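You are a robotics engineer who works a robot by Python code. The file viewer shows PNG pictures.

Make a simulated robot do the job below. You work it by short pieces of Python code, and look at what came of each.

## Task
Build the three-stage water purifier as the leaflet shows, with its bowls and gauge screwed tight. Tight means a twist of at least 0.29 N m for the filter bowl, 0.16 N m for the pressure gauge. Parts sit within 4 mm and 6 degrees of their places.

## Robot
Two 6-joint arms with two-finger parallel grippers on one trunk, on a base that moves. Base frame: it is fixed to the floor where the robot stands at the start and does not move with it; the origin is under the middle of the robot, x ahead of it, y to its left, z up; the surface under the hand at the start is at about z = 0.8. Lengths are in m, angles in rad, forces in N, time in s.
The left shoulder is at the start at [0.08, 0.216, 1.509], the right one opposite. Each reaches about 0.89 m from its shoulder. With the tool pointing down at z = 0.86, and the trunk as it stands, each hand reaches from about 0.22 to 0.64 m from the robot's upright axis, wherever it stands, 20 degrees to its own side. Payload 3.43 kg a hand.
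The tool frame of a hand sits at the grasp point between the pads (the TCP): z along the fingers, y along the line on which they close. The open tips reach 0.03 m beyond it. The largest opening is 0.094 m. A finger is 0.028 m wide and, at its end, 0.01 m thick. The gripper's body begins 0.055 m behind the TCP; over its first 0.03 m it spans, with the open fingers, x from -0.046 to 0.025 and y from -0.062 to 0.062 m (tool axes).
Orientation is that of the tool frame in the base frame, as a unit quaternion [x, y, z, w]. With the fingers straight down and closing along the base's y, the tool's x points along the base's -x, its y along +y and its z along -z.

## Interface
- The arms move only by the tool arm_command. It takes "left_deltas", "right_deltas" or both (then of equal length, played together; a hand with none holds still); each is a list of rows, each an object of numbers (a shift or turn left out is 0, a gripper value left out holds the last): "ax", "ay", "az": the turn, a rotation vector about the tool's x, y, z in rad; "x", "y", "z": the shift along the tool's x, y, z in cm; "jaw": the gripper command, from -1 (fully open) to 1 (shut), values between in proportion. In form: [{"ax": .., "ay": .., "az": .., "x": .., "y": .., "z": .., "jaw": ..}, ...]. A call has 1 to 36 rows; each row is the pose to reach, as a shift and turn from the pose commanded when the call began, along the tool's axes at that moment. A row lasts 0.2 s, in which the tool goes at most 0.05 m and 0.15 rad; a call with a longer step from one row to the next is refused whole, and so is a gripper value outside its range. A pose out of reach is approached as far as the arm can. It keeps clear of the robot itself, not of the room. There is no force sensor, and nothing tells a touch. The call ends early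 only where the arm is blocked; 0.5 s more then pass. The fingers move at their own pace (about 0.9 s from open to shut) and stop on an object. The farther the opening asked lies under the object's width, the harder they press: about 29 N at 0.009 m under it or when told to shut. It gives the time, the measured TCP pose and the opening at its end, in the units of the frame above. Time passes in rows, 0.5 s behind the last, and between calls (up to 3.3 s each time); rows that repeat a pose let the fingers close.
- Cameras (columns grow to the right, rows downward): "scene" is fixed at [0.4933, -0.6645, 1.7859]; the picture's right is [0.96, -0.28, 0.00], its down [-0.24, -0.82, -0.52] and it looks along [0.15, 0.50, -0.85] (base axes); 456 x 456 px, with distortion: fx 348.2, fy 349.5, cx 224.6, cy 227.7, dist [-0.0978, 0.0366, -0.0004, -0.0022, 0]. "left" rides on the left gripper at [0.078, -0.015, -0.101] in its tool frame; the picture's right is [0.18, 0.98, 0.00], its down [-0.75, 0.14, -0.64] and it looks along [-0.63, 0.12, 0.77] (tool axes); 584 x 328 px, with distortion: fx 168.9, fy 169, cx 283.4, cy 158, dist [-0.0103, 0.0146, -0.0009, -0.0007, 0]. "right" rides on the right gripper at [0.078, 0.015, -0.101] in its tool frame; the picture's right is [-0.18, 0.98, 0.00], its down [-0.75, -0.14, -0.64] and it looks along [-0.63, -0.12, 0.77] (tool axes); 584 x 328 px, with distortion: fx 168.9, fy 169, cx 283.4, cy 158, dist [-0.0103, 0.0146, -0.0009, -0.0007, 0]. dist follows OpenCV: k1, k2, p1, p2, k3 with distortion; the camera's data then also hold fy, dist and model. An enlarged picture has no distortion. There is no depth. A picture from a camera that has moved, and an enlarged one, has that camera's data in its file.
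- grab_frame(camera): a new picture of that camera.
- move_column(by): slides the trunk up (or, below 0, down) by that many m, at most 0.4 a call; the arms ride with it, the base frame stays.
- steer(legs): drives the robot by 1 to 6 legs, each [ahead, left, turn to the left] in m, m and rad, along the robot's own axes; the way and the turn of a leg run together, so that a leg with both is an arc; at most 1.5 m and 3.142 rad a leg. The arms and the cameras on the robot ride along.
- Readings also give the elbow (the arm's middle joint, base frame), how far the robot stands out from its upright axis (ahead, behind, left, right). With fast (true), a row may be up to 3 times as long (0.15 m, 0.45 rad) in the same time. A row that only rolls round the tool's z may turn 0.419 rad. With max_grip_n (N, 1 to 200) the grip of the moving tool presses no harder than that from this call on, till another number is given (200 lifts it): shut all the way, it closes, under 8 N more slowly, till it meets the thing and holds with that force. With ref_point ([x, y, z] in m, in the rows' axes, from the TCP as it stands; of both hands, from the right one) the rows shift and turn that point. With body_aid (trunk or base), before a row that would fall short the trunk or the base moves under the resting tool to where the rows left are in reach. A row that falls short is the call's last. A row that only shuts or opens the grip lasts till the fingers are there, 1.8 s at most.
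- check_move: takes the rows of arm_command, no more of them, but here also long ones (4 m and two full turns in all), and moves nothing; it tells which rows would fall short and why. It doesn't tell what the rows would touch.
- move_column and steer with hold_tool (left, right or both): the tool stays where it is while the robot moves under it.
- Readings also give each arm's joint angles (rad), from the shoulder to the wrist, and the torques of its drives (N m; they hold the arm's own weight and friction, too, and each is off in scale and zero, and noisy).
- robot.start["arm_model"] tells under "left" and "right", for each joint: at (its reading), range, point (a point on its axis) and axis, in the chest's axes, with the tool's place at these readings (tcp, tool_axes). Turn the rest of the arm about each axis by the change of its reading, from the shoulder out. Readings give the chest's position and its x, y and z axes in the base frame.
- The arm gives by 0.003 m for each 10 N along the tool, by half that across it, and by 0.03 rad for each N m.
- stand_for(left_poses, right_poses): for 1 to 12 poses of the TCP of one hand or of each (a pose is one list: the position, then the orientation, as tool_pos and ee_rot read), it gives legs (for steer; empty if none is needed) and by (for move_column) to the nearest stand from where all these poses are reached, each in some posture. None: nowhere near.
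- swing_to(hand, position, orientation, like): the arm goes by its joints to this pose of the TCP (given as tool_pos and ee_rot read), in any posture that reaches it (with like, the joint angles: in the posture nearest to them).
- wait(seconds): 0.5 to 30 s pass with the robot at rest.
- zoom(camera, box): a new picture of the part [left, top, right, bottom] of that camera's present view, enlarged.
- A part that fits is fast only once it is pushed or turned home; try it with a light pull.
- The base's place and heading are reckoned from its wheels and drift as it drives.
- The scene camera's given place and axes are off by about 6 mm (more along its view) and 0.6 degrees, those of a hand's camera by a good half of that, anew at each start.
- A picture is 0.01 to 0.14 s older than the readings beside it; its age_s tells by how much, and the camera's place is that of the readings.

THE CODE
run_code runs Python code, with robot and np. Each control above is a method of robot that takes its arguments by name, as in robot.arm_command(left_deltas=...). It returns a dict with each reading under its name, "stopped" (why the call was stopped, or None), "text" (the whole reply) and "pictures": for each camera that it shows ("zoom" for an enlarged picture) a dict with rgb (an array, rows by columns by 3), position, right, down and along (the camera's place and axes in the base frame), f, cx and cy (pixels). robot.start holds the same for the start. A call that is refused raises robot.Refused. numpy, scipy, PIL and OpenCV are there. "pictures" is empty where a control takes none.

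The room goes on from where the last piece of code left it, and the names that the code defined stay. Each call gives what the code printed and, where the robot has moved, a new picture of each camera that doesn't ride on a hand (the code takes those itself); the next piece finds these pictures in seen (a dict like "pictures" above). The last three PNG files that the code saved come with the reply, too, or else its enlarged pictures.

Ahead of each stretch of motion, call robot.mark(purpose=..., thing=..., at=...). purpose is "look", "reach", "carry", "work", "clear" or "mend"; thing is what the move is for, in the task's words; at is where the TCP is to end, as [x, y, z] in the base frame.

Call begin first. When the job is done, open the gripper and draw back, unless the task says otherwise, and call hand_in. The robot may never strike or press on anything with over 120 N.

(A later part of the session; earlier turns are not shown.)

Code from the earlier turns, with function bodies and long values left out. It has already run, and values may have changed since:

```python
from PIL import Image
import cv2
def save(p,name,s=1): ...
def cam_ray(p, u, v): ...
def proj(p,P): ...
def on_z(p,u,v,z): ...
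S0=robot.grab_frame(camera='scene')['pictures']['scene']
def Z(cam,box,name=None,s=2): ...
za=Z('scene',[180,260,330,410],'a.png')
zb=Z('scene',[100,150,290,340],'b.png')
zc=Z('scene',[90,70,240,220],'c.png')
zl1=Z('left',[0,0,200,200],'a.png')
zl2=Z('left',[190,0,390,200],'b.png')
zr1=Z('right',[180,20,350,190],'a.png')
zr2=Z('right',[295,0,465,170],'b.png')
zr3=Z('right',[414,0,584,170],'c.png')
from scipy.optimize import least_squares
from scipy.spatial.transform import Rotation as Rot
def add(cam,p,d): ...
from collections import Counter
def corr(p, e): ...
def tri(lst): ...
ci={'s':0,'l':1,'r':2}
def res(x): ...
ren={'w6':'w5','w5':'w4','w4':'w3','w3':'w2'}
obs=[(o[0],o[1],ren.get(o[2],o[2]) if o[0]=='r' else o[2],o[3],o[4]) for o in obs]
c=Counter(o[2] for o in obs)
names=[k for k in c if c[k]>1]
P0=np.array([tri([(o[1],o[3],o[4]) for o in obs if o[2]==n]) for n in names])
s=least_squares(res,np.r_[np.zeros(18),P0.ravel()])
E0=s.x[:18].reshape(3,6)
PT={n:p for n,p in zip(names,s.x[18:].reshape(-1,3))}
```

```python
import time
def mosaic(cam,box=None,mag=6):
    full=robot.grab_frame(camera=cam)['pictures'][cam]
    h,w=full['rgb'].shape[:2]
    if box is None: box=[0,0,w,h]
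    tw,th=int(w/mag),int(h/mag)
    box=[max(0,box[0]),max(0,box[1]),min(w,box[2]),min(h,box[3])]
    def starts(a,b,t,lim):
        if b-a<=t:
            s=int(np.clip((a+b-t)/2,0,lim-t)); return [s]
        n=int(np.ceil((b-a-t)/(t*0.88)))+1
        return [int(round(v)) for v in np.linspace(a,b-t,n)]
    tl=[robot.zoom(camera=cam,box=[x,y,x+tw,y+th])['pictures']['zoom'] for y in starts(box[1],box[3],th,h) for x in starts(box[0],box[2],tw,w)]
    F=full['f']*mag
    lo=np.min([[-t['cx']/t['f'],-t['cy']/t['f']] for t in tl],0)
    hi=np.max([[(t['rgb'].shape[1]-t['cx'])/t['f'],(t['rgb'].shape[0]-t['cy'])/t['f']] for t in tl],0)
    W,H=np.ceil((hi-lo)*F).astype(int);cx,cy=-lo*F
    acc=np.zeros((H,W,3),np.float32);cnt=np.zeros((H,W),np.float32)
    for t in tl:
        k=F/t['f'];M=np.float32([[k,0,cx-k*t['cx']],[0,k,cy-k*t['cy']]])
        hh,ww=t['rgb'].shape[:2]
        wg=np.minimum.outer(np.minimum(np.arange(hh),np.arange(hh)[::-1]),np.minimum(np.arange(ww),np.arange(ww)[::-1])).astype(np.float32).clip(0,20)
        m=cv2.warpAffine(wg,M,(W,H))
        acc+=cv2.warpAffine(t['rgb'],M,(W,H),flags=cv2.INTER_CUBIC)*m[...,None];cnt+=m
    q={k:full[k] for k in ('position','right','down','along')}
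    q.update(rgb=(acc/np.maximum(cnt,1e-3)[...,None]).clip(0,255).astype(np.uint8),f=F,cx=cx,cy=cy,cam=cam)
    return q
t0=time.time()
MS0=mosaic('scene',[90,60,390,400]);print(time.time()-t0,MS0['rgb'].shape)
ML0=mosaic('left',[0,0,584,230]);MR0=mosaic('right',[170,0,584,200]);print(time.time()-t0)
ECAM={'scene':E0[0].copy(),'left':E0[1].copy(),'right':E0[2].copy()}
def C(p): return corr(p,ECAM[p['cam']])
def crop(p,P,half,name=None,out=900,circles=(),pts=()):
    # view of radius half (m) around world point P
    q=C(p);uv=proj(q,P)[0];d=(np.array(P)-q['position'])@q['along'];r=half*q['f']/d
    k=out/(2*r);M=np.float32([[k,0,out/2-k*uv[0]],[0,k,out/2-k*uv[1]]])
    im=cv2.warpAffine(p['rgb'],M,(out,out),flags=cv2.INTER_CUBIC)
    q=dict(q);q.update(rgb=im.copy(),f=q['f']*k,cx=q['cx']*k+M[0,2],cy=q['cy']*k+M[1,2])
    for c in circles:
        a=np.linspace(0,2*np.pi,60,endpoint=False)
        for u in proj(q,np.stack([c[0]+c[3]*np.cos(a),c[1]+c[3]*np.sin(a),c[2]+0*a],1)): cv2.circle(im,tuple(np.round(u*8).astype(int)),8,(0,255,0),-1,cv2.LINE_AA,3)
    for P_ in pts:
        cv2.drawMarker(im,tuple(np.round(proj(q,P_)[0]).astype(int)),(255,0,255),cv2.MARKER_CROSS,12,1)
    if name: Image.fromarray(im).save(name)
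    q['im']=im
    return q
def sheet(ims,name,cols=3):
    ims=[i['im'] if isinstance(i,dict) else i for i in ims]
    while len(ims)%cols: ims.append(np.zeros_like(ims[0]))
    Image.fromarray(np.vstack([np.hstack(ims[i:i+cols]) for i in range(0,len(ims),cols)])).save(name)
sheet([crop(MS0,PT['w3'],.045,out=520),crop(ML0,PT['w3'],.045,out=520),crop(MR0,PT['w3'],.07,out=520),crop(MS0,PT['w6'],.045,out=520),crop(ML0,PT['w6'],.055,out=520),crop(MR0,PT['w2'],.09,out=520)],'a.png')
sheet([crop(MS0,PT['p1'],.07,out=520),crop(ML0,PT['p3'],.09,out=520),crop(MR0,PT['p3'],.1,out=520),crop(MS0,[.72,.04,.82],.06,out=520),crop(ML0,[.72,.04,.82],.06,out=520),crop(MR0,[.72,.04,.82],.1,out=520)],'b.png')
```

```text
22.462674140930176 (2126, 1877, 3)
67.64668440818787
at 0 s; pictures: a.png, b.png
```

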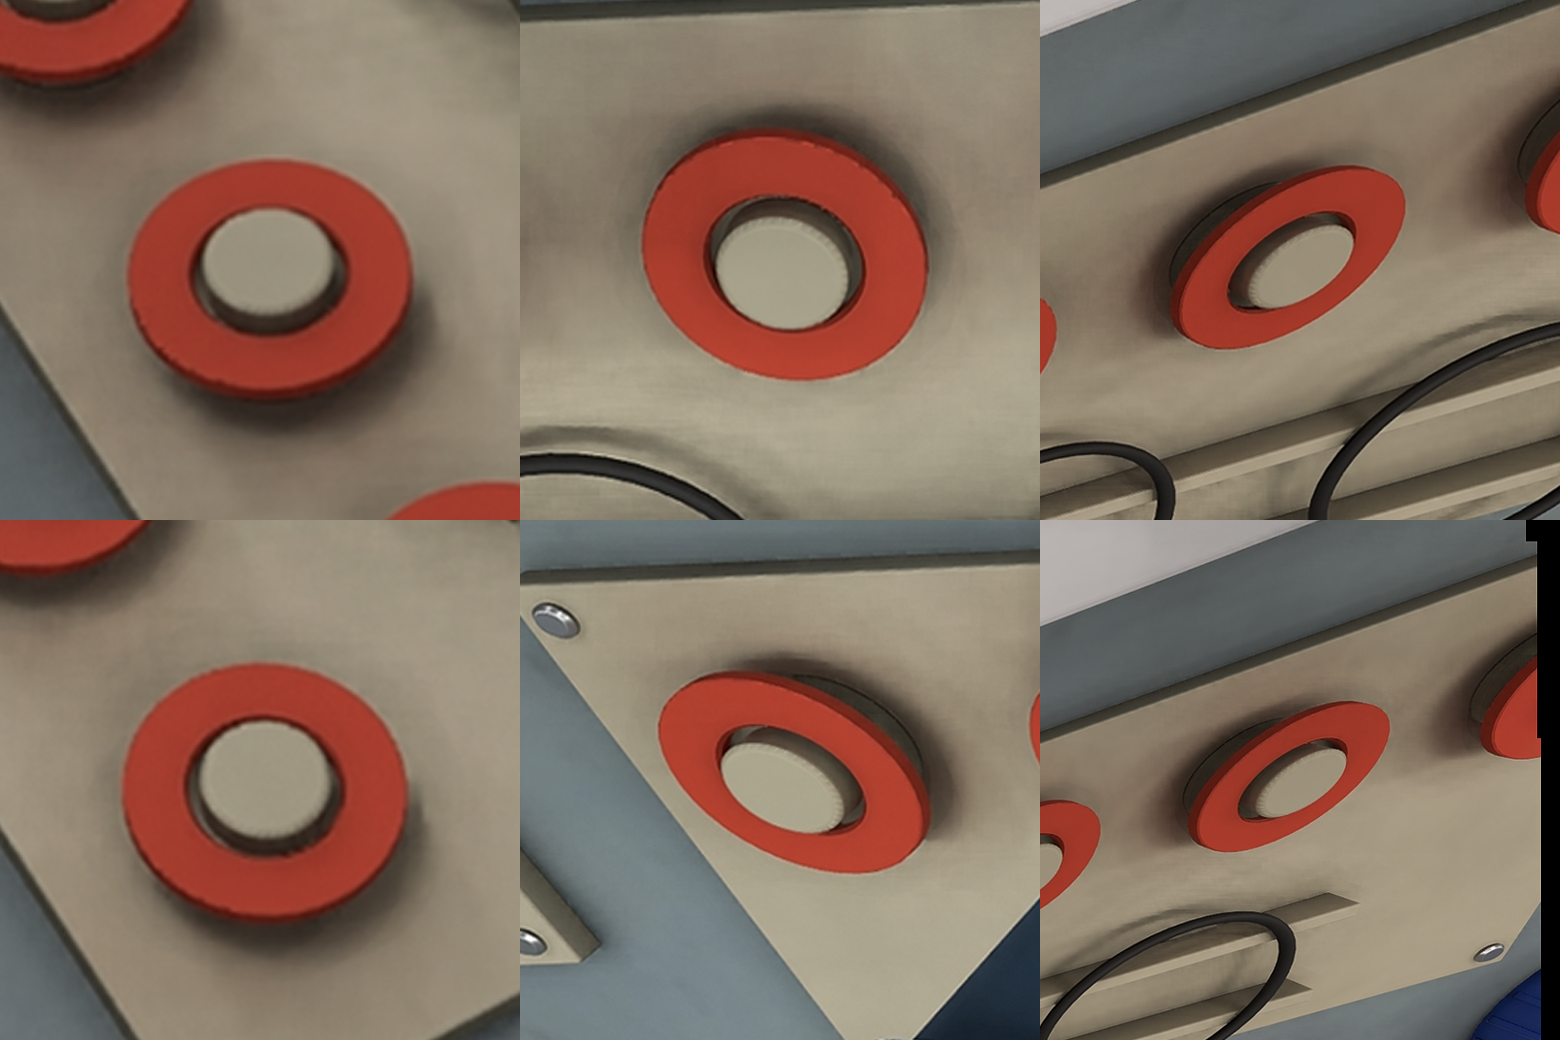

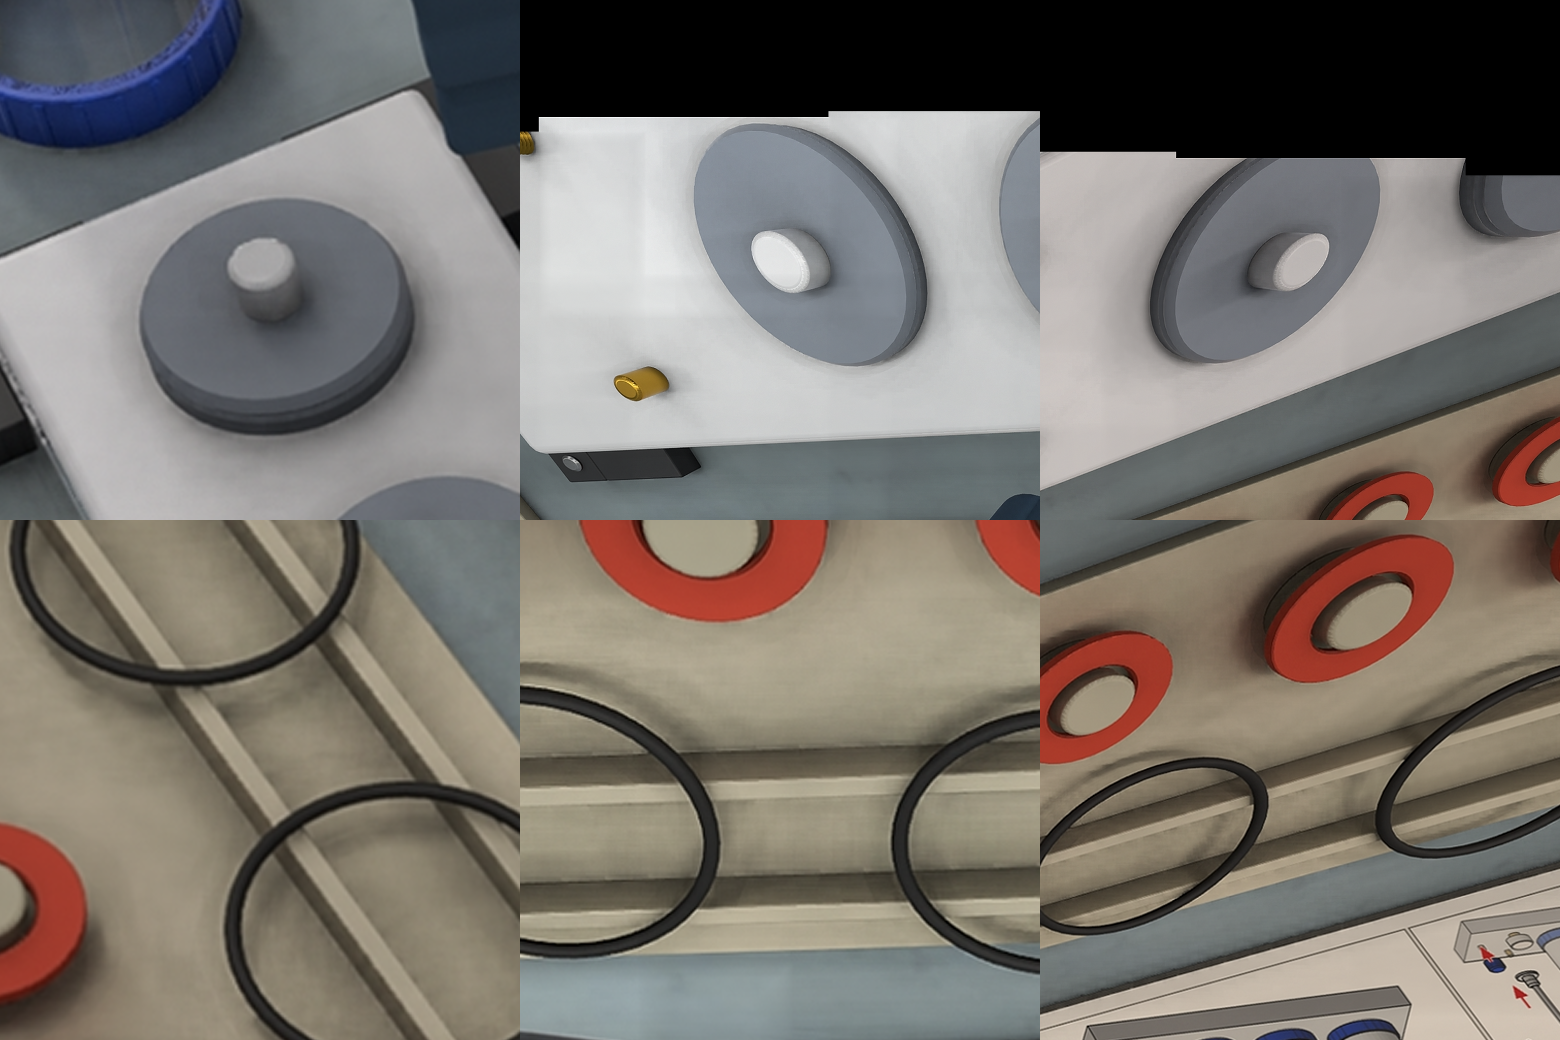

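```python
from scipy.ndimage import map_coordinates, gaussian_filter1d
def sample(p,uv):
    sh=uv.shape[:-1];uv=uv.reshape(-1,2)
    return cv2.remap(p['rgb'],uv[:,0].astype(np.float32).reshape(sh),uv[:,1].astype(np.float32).reshape(sh),cv2.INTER_LINEAR).astype(float)
def edges(p,c,w=0.002,mode='edge',n=90,arc=None,feat=None,minstr=0.0):
    q=C(p) if 'cam' in p and not p.get('corrected') else p
    a=np.linspace(0,2*np.pi,n,endpoint=False) if arc is None else np.radians(np.linspace(arc[0],arc[1],n))
    s=np.linspace(-w,w,61);rr=c[3]+s
    P=np.stack([c[0]+np.outer(np.cos(a),rr),c[1]+np.outer(np.sin(a),rr),np.full((n,61),c[2])],-1)
    uv=proj(q,P.reshape(-1,3)).reshape(n,61,2)
    I=sample(p,uv)
    ok=(I.sum(2).min(1)>0)
    if feat is not None: I=feat(I)[...,None]
    pxs=np.linalg.norm(uv[:,-1]-uv[:,0],axis=1).mean()/60
    if mode=='dark':
        g=I.mean(2);g=np.clip(np.minimum(g.min(1,keepdims=True)+22,70)-g,0,None);k=(g*np.arange(61)).sum(1)/np.maximum(g.sum(1),1e-6);st=g.max(1);ok&=(st>8)&(g[:,0]==0)&(g[:,-1]==0)
    else:
        G=gaussian_filter1d(I,max(1,0.9/pxs),axis=1,order=1,mode='nearest')
        g=np.linalg.norm(G,axis=2) if mode=='edge' else (G[...,0] if mode=='up' else -G[...,0])
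        k=g.argmax(1).astype(float);st=g.max(1)/pxs;ok&=(k>1)&(k<59)&(st>max(minstr,0.25*np.median(st)))
    out=np.array([uv[i,0]+0 if not ok[i] else [np.interp(k[i],np.arange(61),uv[i,:,0]),np.interp(k[i],np.arange(61),uv[i,:,1])] for i in range(n)])
    return q,out[ok]
def fitc(views,c,free='xyzr',ws=(0.003,0.0015,0.001),verbose=True,**kw):
    c=np.array(c,float);idx=['xyzr'.index(k) for k in free]
    for w in ws:
        ee=[]
        for v in views:
            k2=dict(kw)
            if isinstance(v,tuple): k2.update(v[1]);v=v[0]
            q,uv=edges(v,c,w,**k2)
            if len(uv): ee.append((np.array(q['position']),cam_ray(q,uv[:,0],uv[:,1])))
        def f(x,split=False):
            cc=c.copy();cc[idx]=x;r=[]
            for o,d in ee:
                P=o+d*((cc[2]-o[2])/d[:,2])[:,None];r.append((np.hypot(P[:,0]-cc[0],P[:,1]-cc[1])-cc[3])*1000)
            return r if split else np.concatenate(r)
        s=least_squares(f,c[idx],loss='cauchy',f_scale=0.2,x_scale=1e-3);c[idx]=s.x
    if verbose: print(c,[(len(r),round(float(np.median(abs(r))),2)) for r in f(s.x,True)])
    return c
red=lambda I:I[...,0]-I[...,1]
gray=lambda I:I.mean(-1)
W={}
for k,vs in dict(w1=[MS0,ML0,MR0],w2=[MS0,ML0,MR0],w3=[MS0,ML0,MR0],w4=[MS0,MR0],w5=[MS0,MR0],w6=[MS0,ML0]).items():
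    print(k,end=' ');W[k]=fitc(vs,[*PT[k][:2],0.826,0.025],mode='down',feat=red)
    fitc(vs,[*W[k][:3],0.014],mode='up',feat=red)
print('boss');B={}
for k,vs in dict(p1=[MS0,ML0],p2=[MS0,ML0],p3=[ML0,MR0]).items():
    fitc(vs,[*PT[k],0.009],ws=(.002,.001,.0007))
    B[k]=fitc(vs,[*PT[k][:2],0.856,0.037])
O={}
for k,(X,Y) in dict(o1=(581,132),o2=(651,252),o3=(745,361)).items():
    P=on_z(corr(zb,E0[0]),X/2,Y/2,0.824)
    O[k]=fitc([MS0,ML0,MR0],[*P,0.04],mode='dark',ws=(.008,.006,.005))
```

```text
w1 [0.6112 0.174  0.8243 0.0249] [(90, 0.08), (57, 0.68), (29, 0.12)]
[0.6109 0.1727 0.8267 0.0137] [(90, 0.1), (56, 0.55)]
w2 [0.6289 0.0956 0.8257 0.0251] [(90, 0.09), (71, 0.64), (62, 0.31)]
[0.6293 0.096  0.8277 0.0134] [(90, 0.14), (90, 0.34), (72, 0.17)]
w3 [0.6468 0.0185 0.8259 0.025 ] [(90, 0.08), (77, 0.54), (66, 0.23)]
[0.6472 0.019  0.8278 0.0135] [(90, 0.19), (90, 0.25), (77, 0.2)]
w4 [ 0.6645 -0.0585  0.826   0.025 ] [(90, 0.09), (67, 0.15)]
[ 0.6634 -0.0606  0.831   0.0136] [(90, 0.12), (90, 0.27)]
w5 [ 0.6822 -0.1359  0.8268  0.0249] [(90, 0.09), (75, 0.27)]
[ 0.6817 -0.1365  0.8297  0.0133] [(90, 0.22), (84, 0.21)]
w6 [ 0.7005 -0.2122  0.8256  0.0248] [(90, 0.07), (60, 0.12)]
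[ 0.7002 -0.2129  0.8279  0.0136] [(90, 0.06), (74, 0.49)]
boss
[0.4554 0.1024 0.8691 0.009 ] [(89, 0.18), (90, 0.18)]
[0.4555 0.1019 0.8522 0.037 ] [(82, 0.27), (71, 0.07)]
[ 0.4801 -0.0046  0.8706  0.0089] [(89, 0.26), (90, 0.1)]
[ 0.4801 -0.0042  0.852   0.0371] [(72, 0.27), (79, 0.15)]
[ 0.5046 -0.1102  0.8721  0.0089] [(90, 0.06), (90, 0.08)]
[ 0.5044 -0.1103  0.8545  0.0369] [(85, 0.22), (71, 0.28)]
[0.7217 0.1058 0.8263 0.0394] [(90, 0.16), (84, 1.32), (87, 0.32)]
[ 0.7391 -0.0139  0.8254  0.0394] [(90, 0.62), (84, 0.31), (90, 0.31)]
[ 0.7714 -0.1221  0.8269  0.0395] [(90, 0.14), (12, 1.7), (39, 0.34)]
at 0 s; pictures: none, as the robot has not moved
```

```python
qS=corr(S0,E0[0])
for n,(u,v,z) in dict(bowlA=(132,169,.82),bowlB=(216,137,.82),bowlC=(336,241,.82),black=(185,110,.81),tblNR=(222,425,.808),tblNL=(80,141,.808),tblFR=(416,297,.808),tblFL=(227,88,.808),leafL=(228,153,.808),leafR=(297,232,.808),basefront=(133,320,.3)).items(): print(n,on_z(qS,u,v,z))
sheet([crop(MS0,[.41,.24,.9],.13,out=750),crop(MS0,[.76,.33,.9],.13,out=750),crop(MS0,[.96,-.29,.9],.13,out=750),crop(MS0,[.72,-.38,.88],.13,out=750)],'a.png',2)
sheet([crop(ML0,[.41,.24,.9],.25,out=750),crop(ML0,[.57,.38,.88],.25,out=750),crop(ML0,[.72,-.38,.84],.25,out=750),crop(MR0,[.54,-.40,.83],.06,out=750)],'b.png',2)
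```

```text
bowlA [0.4226 0.2405 0.82  ]
bowlB [0.7619 0.3098 0.82  ]
bowlC [ 1.0032 -0.2478  0.82  ]
black [0.6842 0.5125 0.81  ]
tblNR [ 0.5045 -0.6402  0.808 ]
tblNL [0.2432 0.4606 0.808 ]
tblFR [ 1.1614 -0.4918  0.808 ]
tblFL [0.8982 0.6071 0.808 ]
leafL [0.7853 0.2261 0.808 ]
leafR [ 0.8996 -0.174   0.808 ]
basefront [ 0.253  -0.1251  0.3   ]
at 0 s; pictures: a.png, b.png
```

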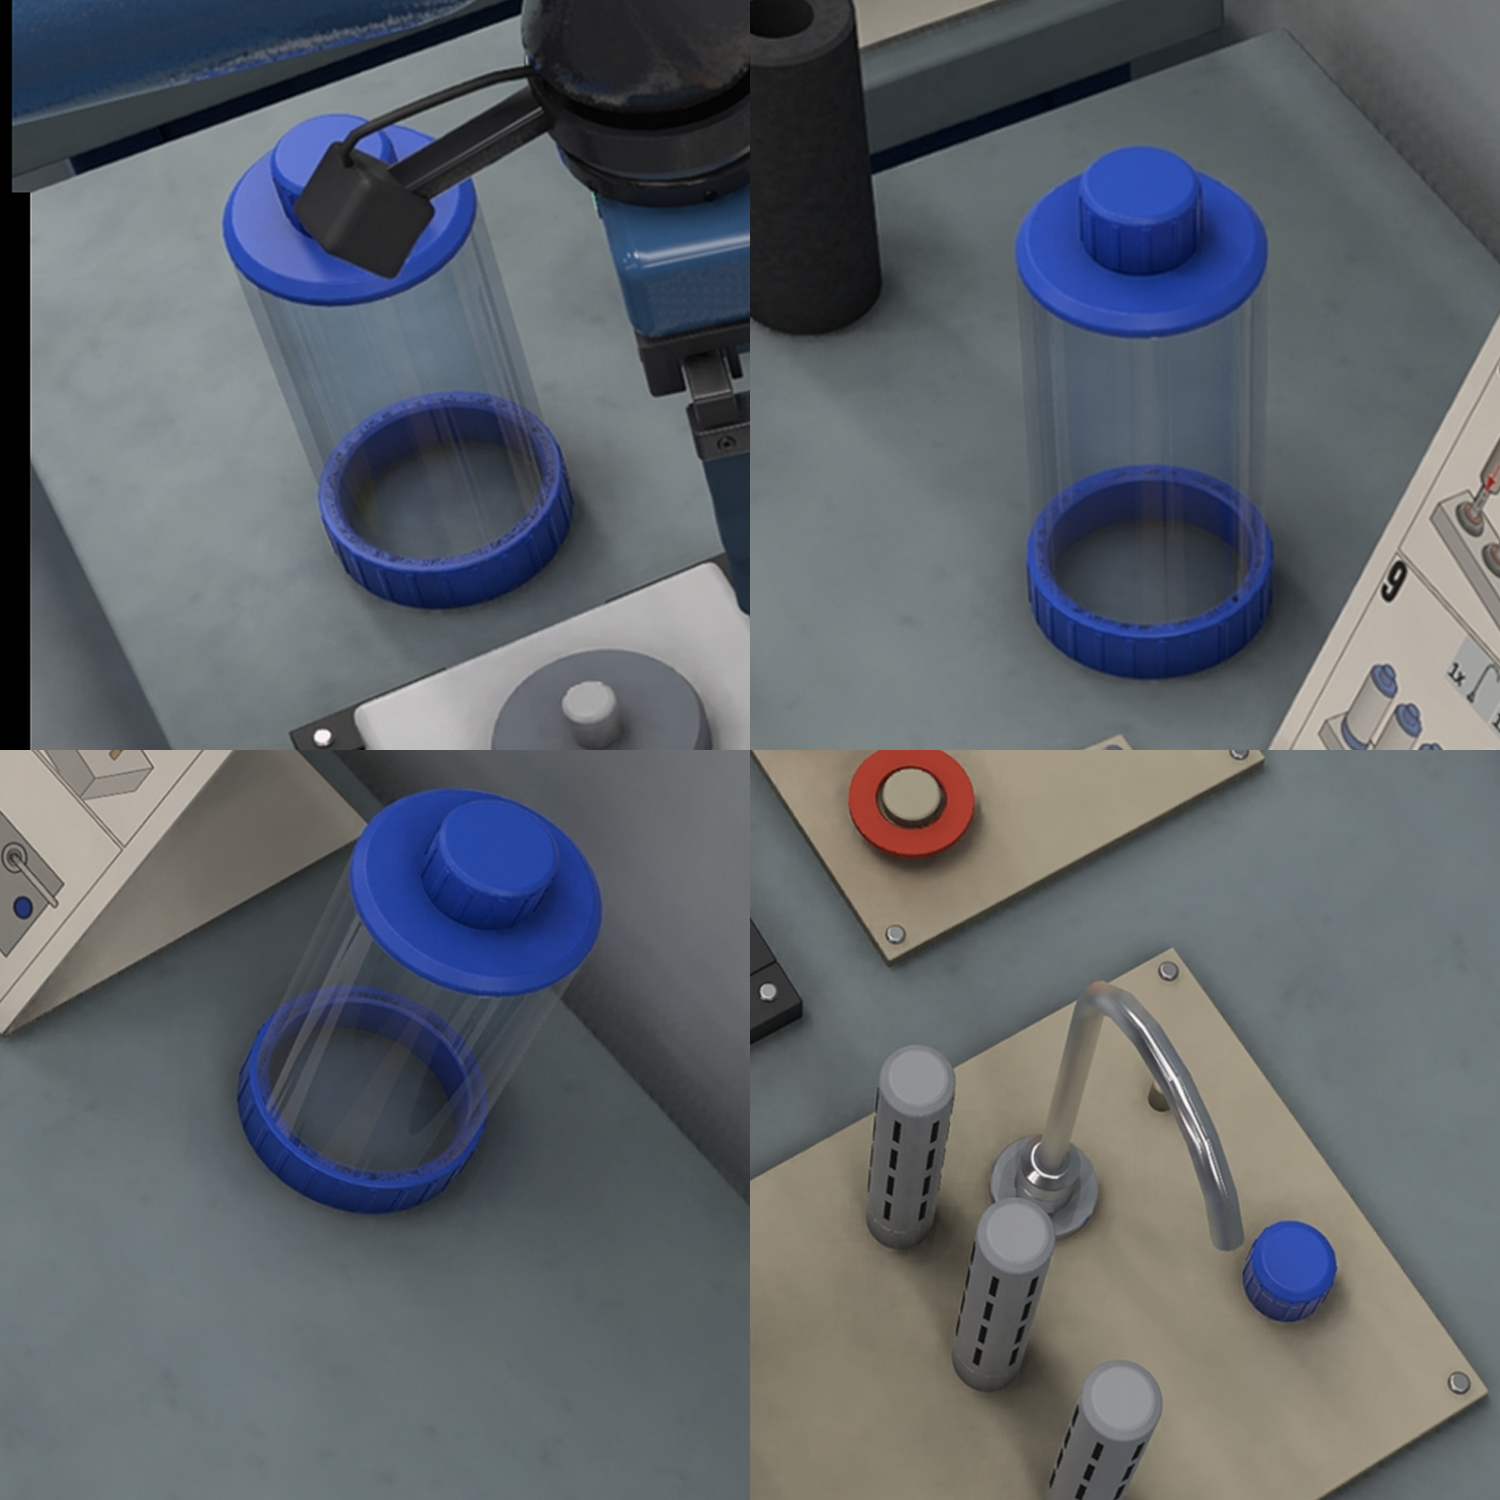

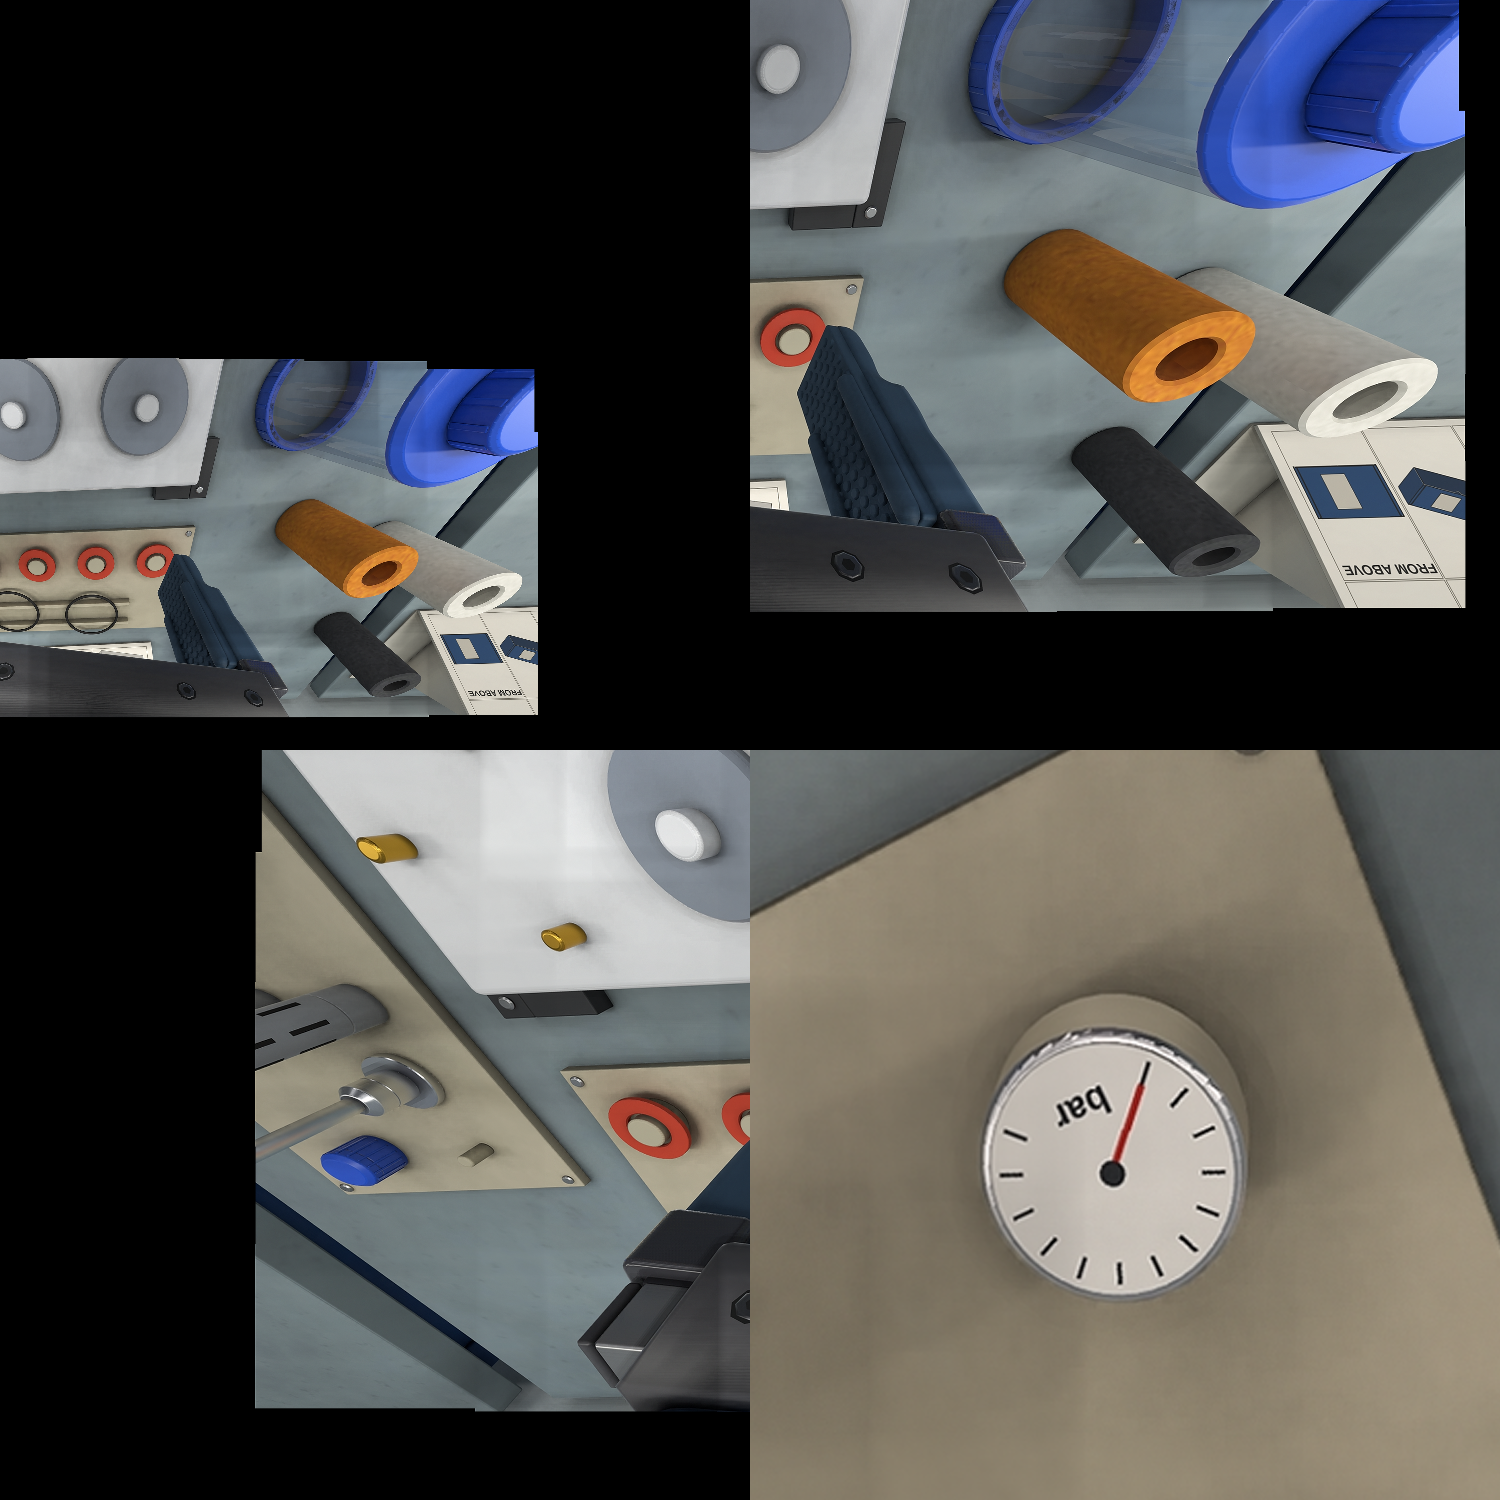

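```python
cs=[crop(MS0,[.41,.24,.9],.13,out=750),crop(MS0,[.76,.33,.9],.13,out=750),crop(MS0,[.96,-.29,.9],.13,out=750),crop(MS0,[.72,-.38,.88],.13,out=750)]
cl=crop(ML0,[.57,.38,.88],.25,out=750)
def at_xy(q,u,v,xy):
    d=cam_ray(q,u,v)[0];o=np.array(q['position']);t=(np.array(xy)-o[:2])@d[:2]/(d[:2]@d[:2]);return o+t*d
# black cartridge top from scene+left
Pb=tri([(corr(zc,E0[0]),562/2-.5,102/2-.5),(cl,1217-750,555)]);print('black top',Pb)
Kb=fitc([MS0,ML0],[*Pb,0.014],ws=(.003,.002,.001))
Kb2=fitc([MS0,ML0],[*Kb[:3],0.028],ws=(.003,.002,.001))
Ko=fitc([ML0],[*on_z(cl,1187-750,357,Kb[2]),.014],free='xyr')
Kw=fitc([ML0],[*on_z(cl,1366-750,400,Kb[2]),.014],free='xyr')
fitc([ML0],[*Ko[:3],.028],free='xyr');fitc([ML0],[*Kw[:3],.028],free='xyr')
for nm,q,(uc,vc),(uk,vk),(ul,vl) in [('A',cs[0],(445,485),(335,158),(348,210)),('B',cs[1],(400,552),(390,182),(391,252)),('C',cs[2],(362,335),(498,97),(475,143))]:
    Pc=on_z(q,uc,vc,0.832);print(nm,Pc,'knob',at_xy(q,uk,vk,Pc[:2]),'lid',at_xy(q,ul,vl,Pc[:2]))
print('gauge');G=fitc([MS0,MR0],[*PT['gauge'],.02],ws=(.002,.001))
print('cap');CP=fitc([MS0,MR0,ML0],[*PT['cap'],.013],ws=(.002,.001))
T={}
for k in('t1','t2','t3'): T[k]=fitc([MS0,MR0],[*PT[k],.011],ws=(.002,.001))
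for k in('bg','bc','bf'): fitc([ML0,MR0],[*PT[k],.004],ws=(.001,.0007))
sheet([crop(MS0,Kb[:3],.05,out=520,circles=[Kb,Kb2]),crop(ML0,Ko[:3],.13,out=520,circles=[Ko]),crop(MS0,T['t2'][:3],.03,out=520,circles=[T['t2']]),crop(MS0,CP[:3],.03,out=520,circles=[CP]),crop(MS0,G[:3],.04,out=520,circles=[G]),crop(ML0,PT['bc'],.05,out=520)],'a.png')
```

```text
black top [0.683  0.5234 0.9274]
[0.6803 0.5145 0.9315 0.0132] [(63, 0.41), (68, 0.05)]
[0.6805 0.5149 0.9313 0.0282] [(67, 0.38), (65, 0.08)]
[0.5312 0.3365 0.9315 0.0131] [(90, 0.07)]
[0.5359 0.4576 0.9315 0.0131] [(77, 0.07)]
[0.5312 0.3366 0.9315 0.0281] [(90, 0.13)]
[0.5358 0.4574 0.9315 0.028 ] [(65, 0.06)]
A [0.42   0.2483 0.832 ] knob [0.4199 0.2482 0.9889] lid [0.4185 0.2481 0.9667]
B [0.7634 0.3144 0.832 ] knob [0.7628 0.3146 0.9904] lid [0.7626 0.3146 0.9629]
C [ 0.9988 -0.2438  0.832 ] knob [ 0.9995 -0.2447  0.99  ] lid [ 1.     -0.2453  0.9633]
gauge
[ 0.5408 -0.4017  0.8472  0.0193] [(89, 0.17), (90, 0.33)]
cap
[ 0.7699 -0.4296  0.8374  0.0147] [(78, 0.33), (83, 0.27), (76, 0.19)]
[ 0.6444 -0.3677  0.9472  0.0122] [(90, 0.1), (90, 0.33)]
[ 0.6578 -0.4253  0.9471  0.0121] [(89, 0.09), (90, 0.3)]
[ 0.6716 -0.4829  0.9468  0.0123] [(90, 0.15), (90, 0.36)]
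[ 0.4875 -0.206   0.8554  0.0044] [(46, 0.17), (75, 0.16)]
[ 0.5374 -0.255   0.8592  0.0042] [(89, 0.17), (88, 0.16)]
[ 0.5635 -0.1933  0.8589  0.0041] [(76, 0.18), (69, 0.14)]
at 0 s; pictures: a.png
```

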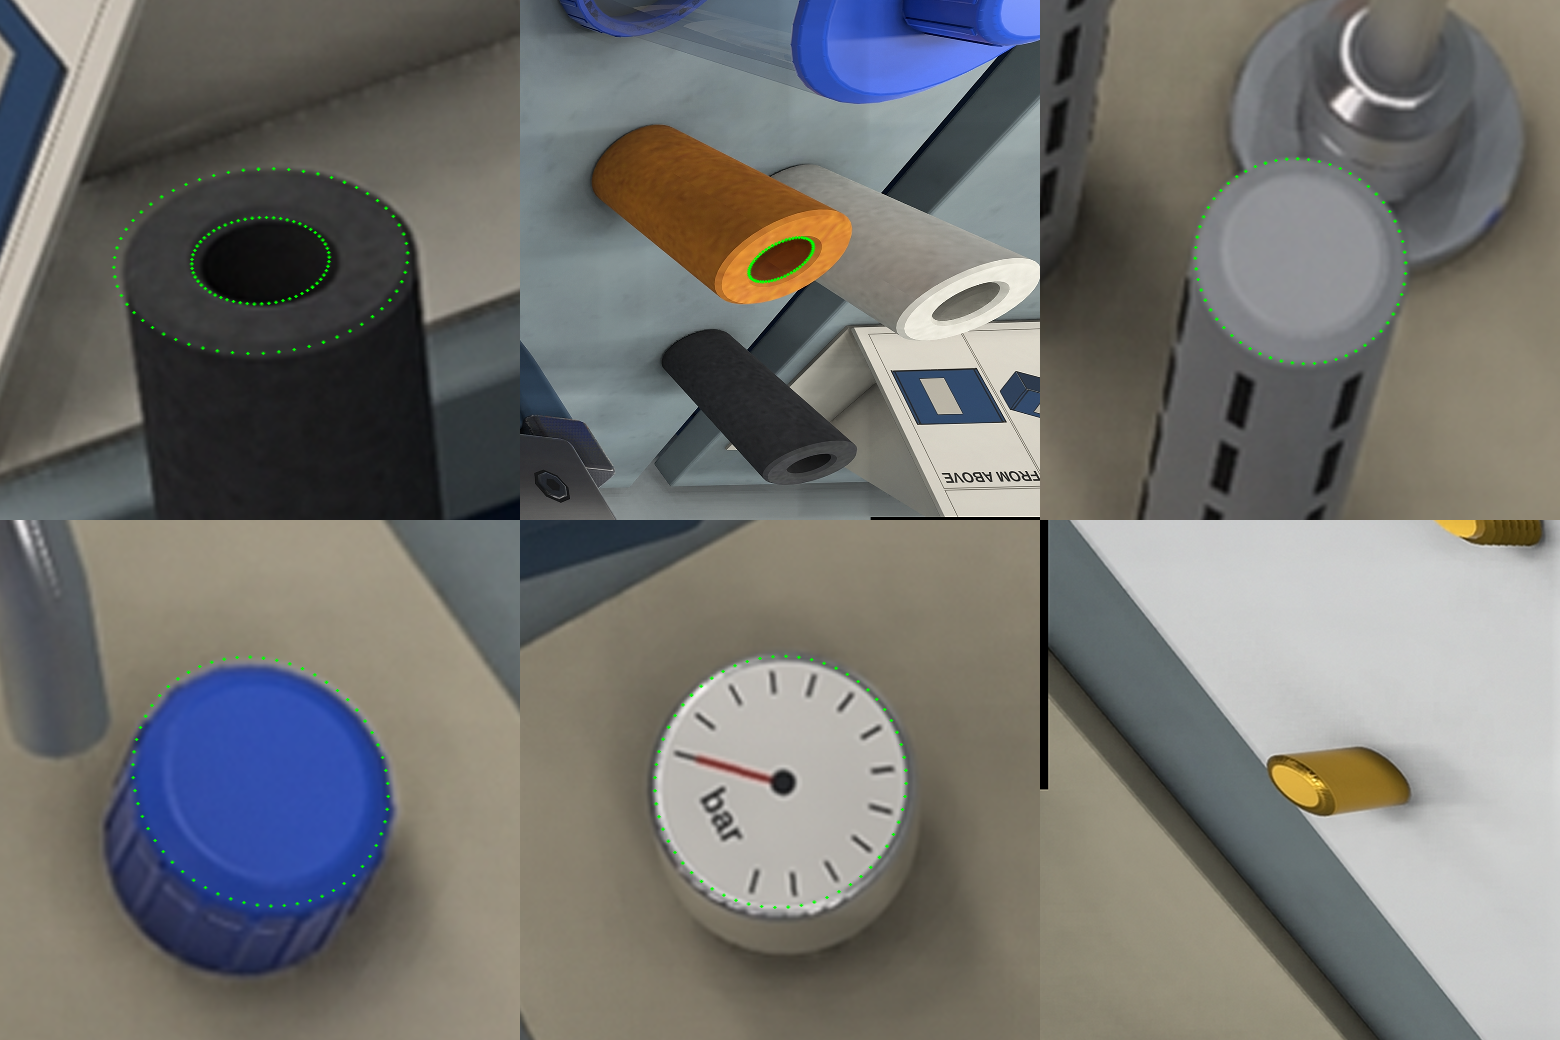

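```python
AM=robot.start['arm_model']
def fk(hand,q,pts=False):
    m=AM[hand];Rm=np.eye(3);t=np.zeros(3);out=[]
    for i in range(7):
        ax=np.array(m['axis'][i]);p=np.array(m['point'][i]);out.append(Rm@p+t)
        if np.linalg.norm(ax)<.5: continue
        Ri=Rot.from_rotvec(ax/np.linalg.norm(ax)*(q[i]-m['at'][i])).as_matrix()
        t=Rm@(p-Ri@p)+t;Rm=Rm@Ri
    P=Rm@np.array(m['tcp'])+t;A=Rm@np.array(m['tool_axes']).T
    return (P,A,np.array(out)) if pts else (P,A)
FREE=[0,1,3,4,5,6]
def ik(hand,P,A,q0=None,lim=True):
    m=AM[hand];q=np.array(m['at'] if q0 is None else q0,float);rg=np.array(m['range'])[FREE]
    def f(x):
        qq=q.copy();qq[FREE]=x;p,a=fk(hand,qq);return np.r_[p-P,0.2*Rot.from_matrix(a.T@A).as_rotvec()]
    s=least_squares(f,np.clip(q[FREE],rg[:,0]+1e-4,rg[:,1]-1e-4),bounds=(rg[:,0],rg[:,1]) if lim else (-np.inf,np.inf),max_nfev=60)
    q[FREE]=s.x;return q,np.linalg.norm(s.fun)
# upright-tool workspace
pts=[]
for q2 in np.linspace(-1.15,2.16,166):
    for q4 in np.linspace(0.45,2.56,106):
        if abs(q2+q4)<=2.0:
            p,a=fk('left',[0,q2,0,q4,0,-(q2+q4),0]);pts.append((p[0]-0.0796,p[2],q2,q4))
pts=np.array(pts)
for h in np.arange(-0.72,-0.04,0.04):
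    m=abs(pts[:,1]-h)<0.003
    if m.any(): 
        i=pts[m,0].argmax();print(round(h,2),pts[m,0].min().round(3),pts[m,0].max().round(3),pts[m][i,2:])
sheet([crop(MS0,[.527,.069,1.13],.16,out=750),crop(MS0,[.52,-.37,1.17],.16,out=750)],'a.png',2)
Z('scene',[0,220,200,420],'b.png')
```

```text
-0.72 -0.442 0.445 [0.495  0.4701]
-0.68 -0.487 0.485 [0.5752 0.4701]
-0.64 -0.523 0.521 [0.6555 0.4701]
-0.6 -0.079 0.551 [0.7357 0.45  ]
-0.56 -0.048 0.577 [0.7959 0.4701]
-0.52 -0.026 0.601 [0.8761 0.45  ]
-0.48 -0.01 0.621 [0.9363 0.4701]
-0.44 0.127 0.637 [0.9965 0.4701]
-0.4 0.522 0.65 [1.0567 0.4701]
-0.36 0.571 0.66 [1.1168 0.4701]
-0.32 0.603 0.668 [1.177  0.4701]
-0.28 0.626 0.674 [1.2372 0.4701]
-0.24 0.645 0.678 [1.2974 0.4701]
-0.2 0.658 0.679 [1.3576 0.4701]
-0.16 0.666 0.677 [1.4178 0.4701]
-0.12 0.669 0.673 [1.4779 0.4701]
at 0 s; pictures: a.png, b.png
```

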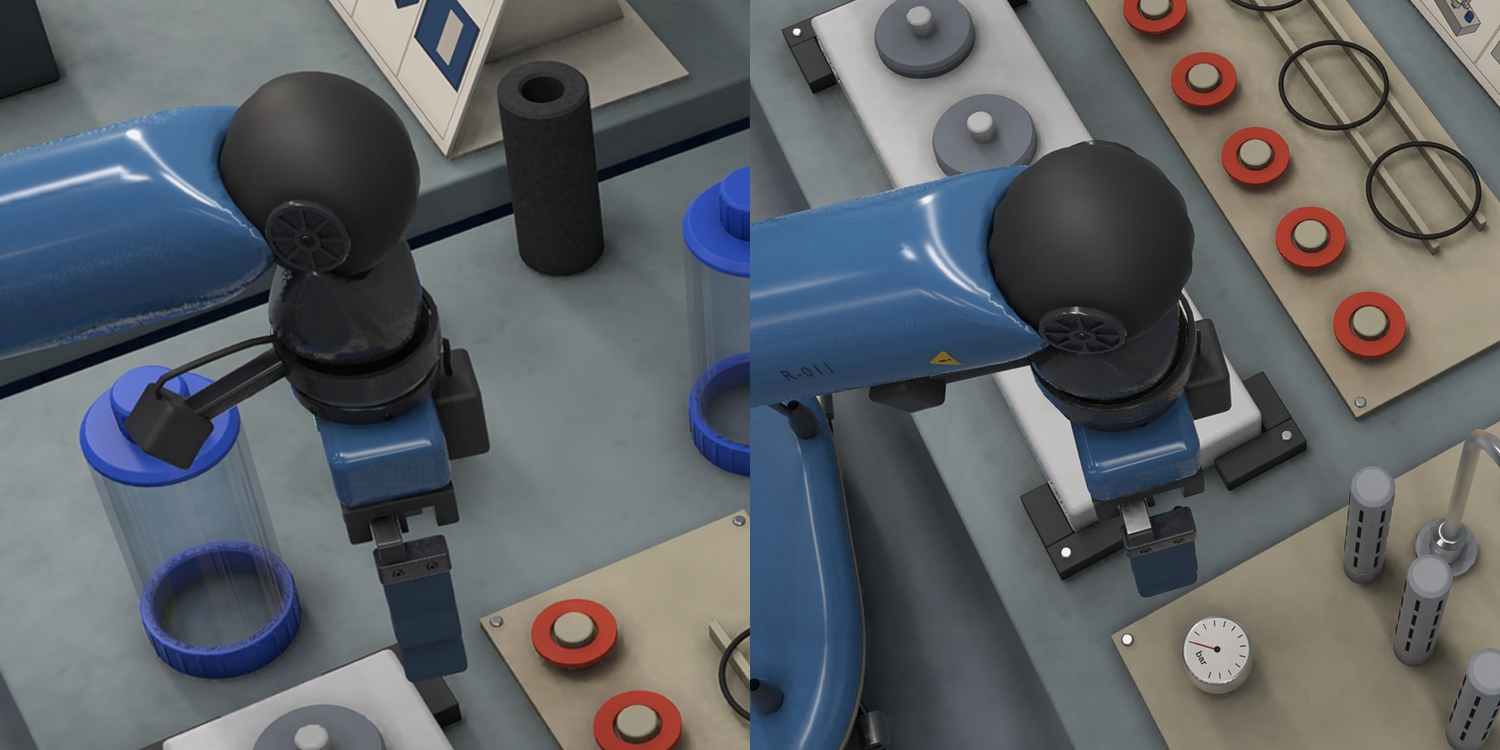

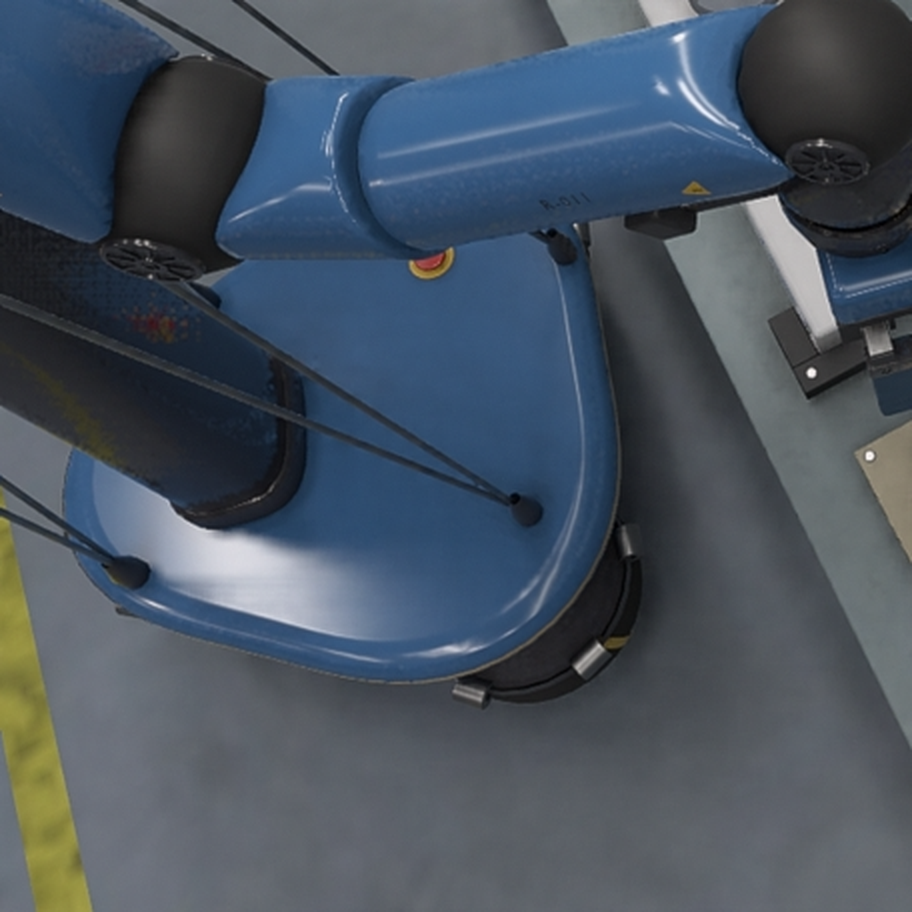

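```python
def pose(r,h): return np.array(r[h+'_tool_pos'],float),Rot.from_quat(r[h+'_ee_rot']).as_matrix()
print(robot.start['left_joint angles'],robot.start['left_tool_pos'],robot.start['left_ee_rot'],robot.start['left_joint torques'])
CAMP={'left':np.array([.078,-.015,-.101]),'right':np.array([.078,.015,-.101])}
CAMA={}
for h,M in (('left',ML0),('right',MR0)):
    P,A=pose(robot.start,h);Cm=np.stack([M['right'],M['down'],M['along']],1);CAMA[h]=A.T@Cm
    print(h,A.T@(M['position']-P),'\n',CAMA[h].T)
def boxes(h,w):
    b=[]
    def bx(x0,x1,y0,y1,z0,z1): b.append((np.array([(x0+x1)/2,(y0+y1)/2,(z0+z1)/2]),np.abs(np.array([x1-x0,y1-y0,z1-z0]))/2,np.eye(3)))
    for s in(1,-1):
        bx(-.014,.014,s*w/2,s*(w/2+.010),.005,.03);bx(-.014,.014,s*w/2,s*(w/2+.015),-.04,.005);bx(-.017,.017,s*w/2,s*(w/2+.015),-.055,-.04)
    bx(-.025,.025,-.05,.05,-.07,-.055);bx(-.025,.025,-.05,.05,-.115,-.07);bx(-.046,-.025,-.025,.025,-.125,-.08)
    b.append((CAMP[h]-CAMA[h][:,2]*.014,np.array([.016,.016,.014]),CAMA[h]))
    return b
def drawboxes(q,im,P,A,bs,col=(0,255,0)):
    for c,hf,Rb in bs:
        cs=np.array([[i,j,k] for i in(-1,1) for j in(-1,1) for k in(-1,1)])
        X=(c+(cs*hf)@Rb.T)@A.T+P
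        if ((X-q['position'])@q['along']).min()<.01: continue
        uv=np.round(proj(q,X)).astype(int)
        for i in range(8):
            for j in range(i):
                if (cs[i]!=cs[j]).sum()==1: cv2.line(im,tuple(uv[i]),tuple(uv[j]),col,1,cv2.LINE_AA)
o=[]
for h,cen in(('left',[.527,.069,1.13]),('right',[.52,-.37,1.17])):
    q=crop(MS0,cen,.16,out=750);P,A=pose(robot.start,h);drawboxes(q,q['im'],P,A,boxes(h,.094));o.append(q)
for h,M in(('left',ML0),('right',MR0)):
    P,A=pose(robot.start,h);q=crop(M,P,.1,out=750);drawboxes(q,q['im'],P,A,boxes(h,.094)[:6]);o.append(q)
sheet(o,'a.png',2)
```

```text
[-0.318, 0.342, 0.0, 1.525, 0.0, -1.868, 0.318] [0.5282, 0.0693, 1.033] [-0.001, 1.0, 0.0, 0.0] [0.46, 18.73, 0.33, 5.92, 0.03, 0.04, -0.08]
left [ 0.0789 -0.017  -0.0988] 
 [[ 0.1817  0.9834 -0.0003]
 [-0.7532  0.139  -0.643 ]
 [-0.6322  0.1171  0.7659]]
right [ 0.0779  0.0152 -0.1028] 
 [[-0.1846  0.9828 -0.002 ]
 [-0.7519 -0.1425 -0.6436]
 [-0.6328 -0.1173  0.7654]]
at 0 s; pictures: a.png
```

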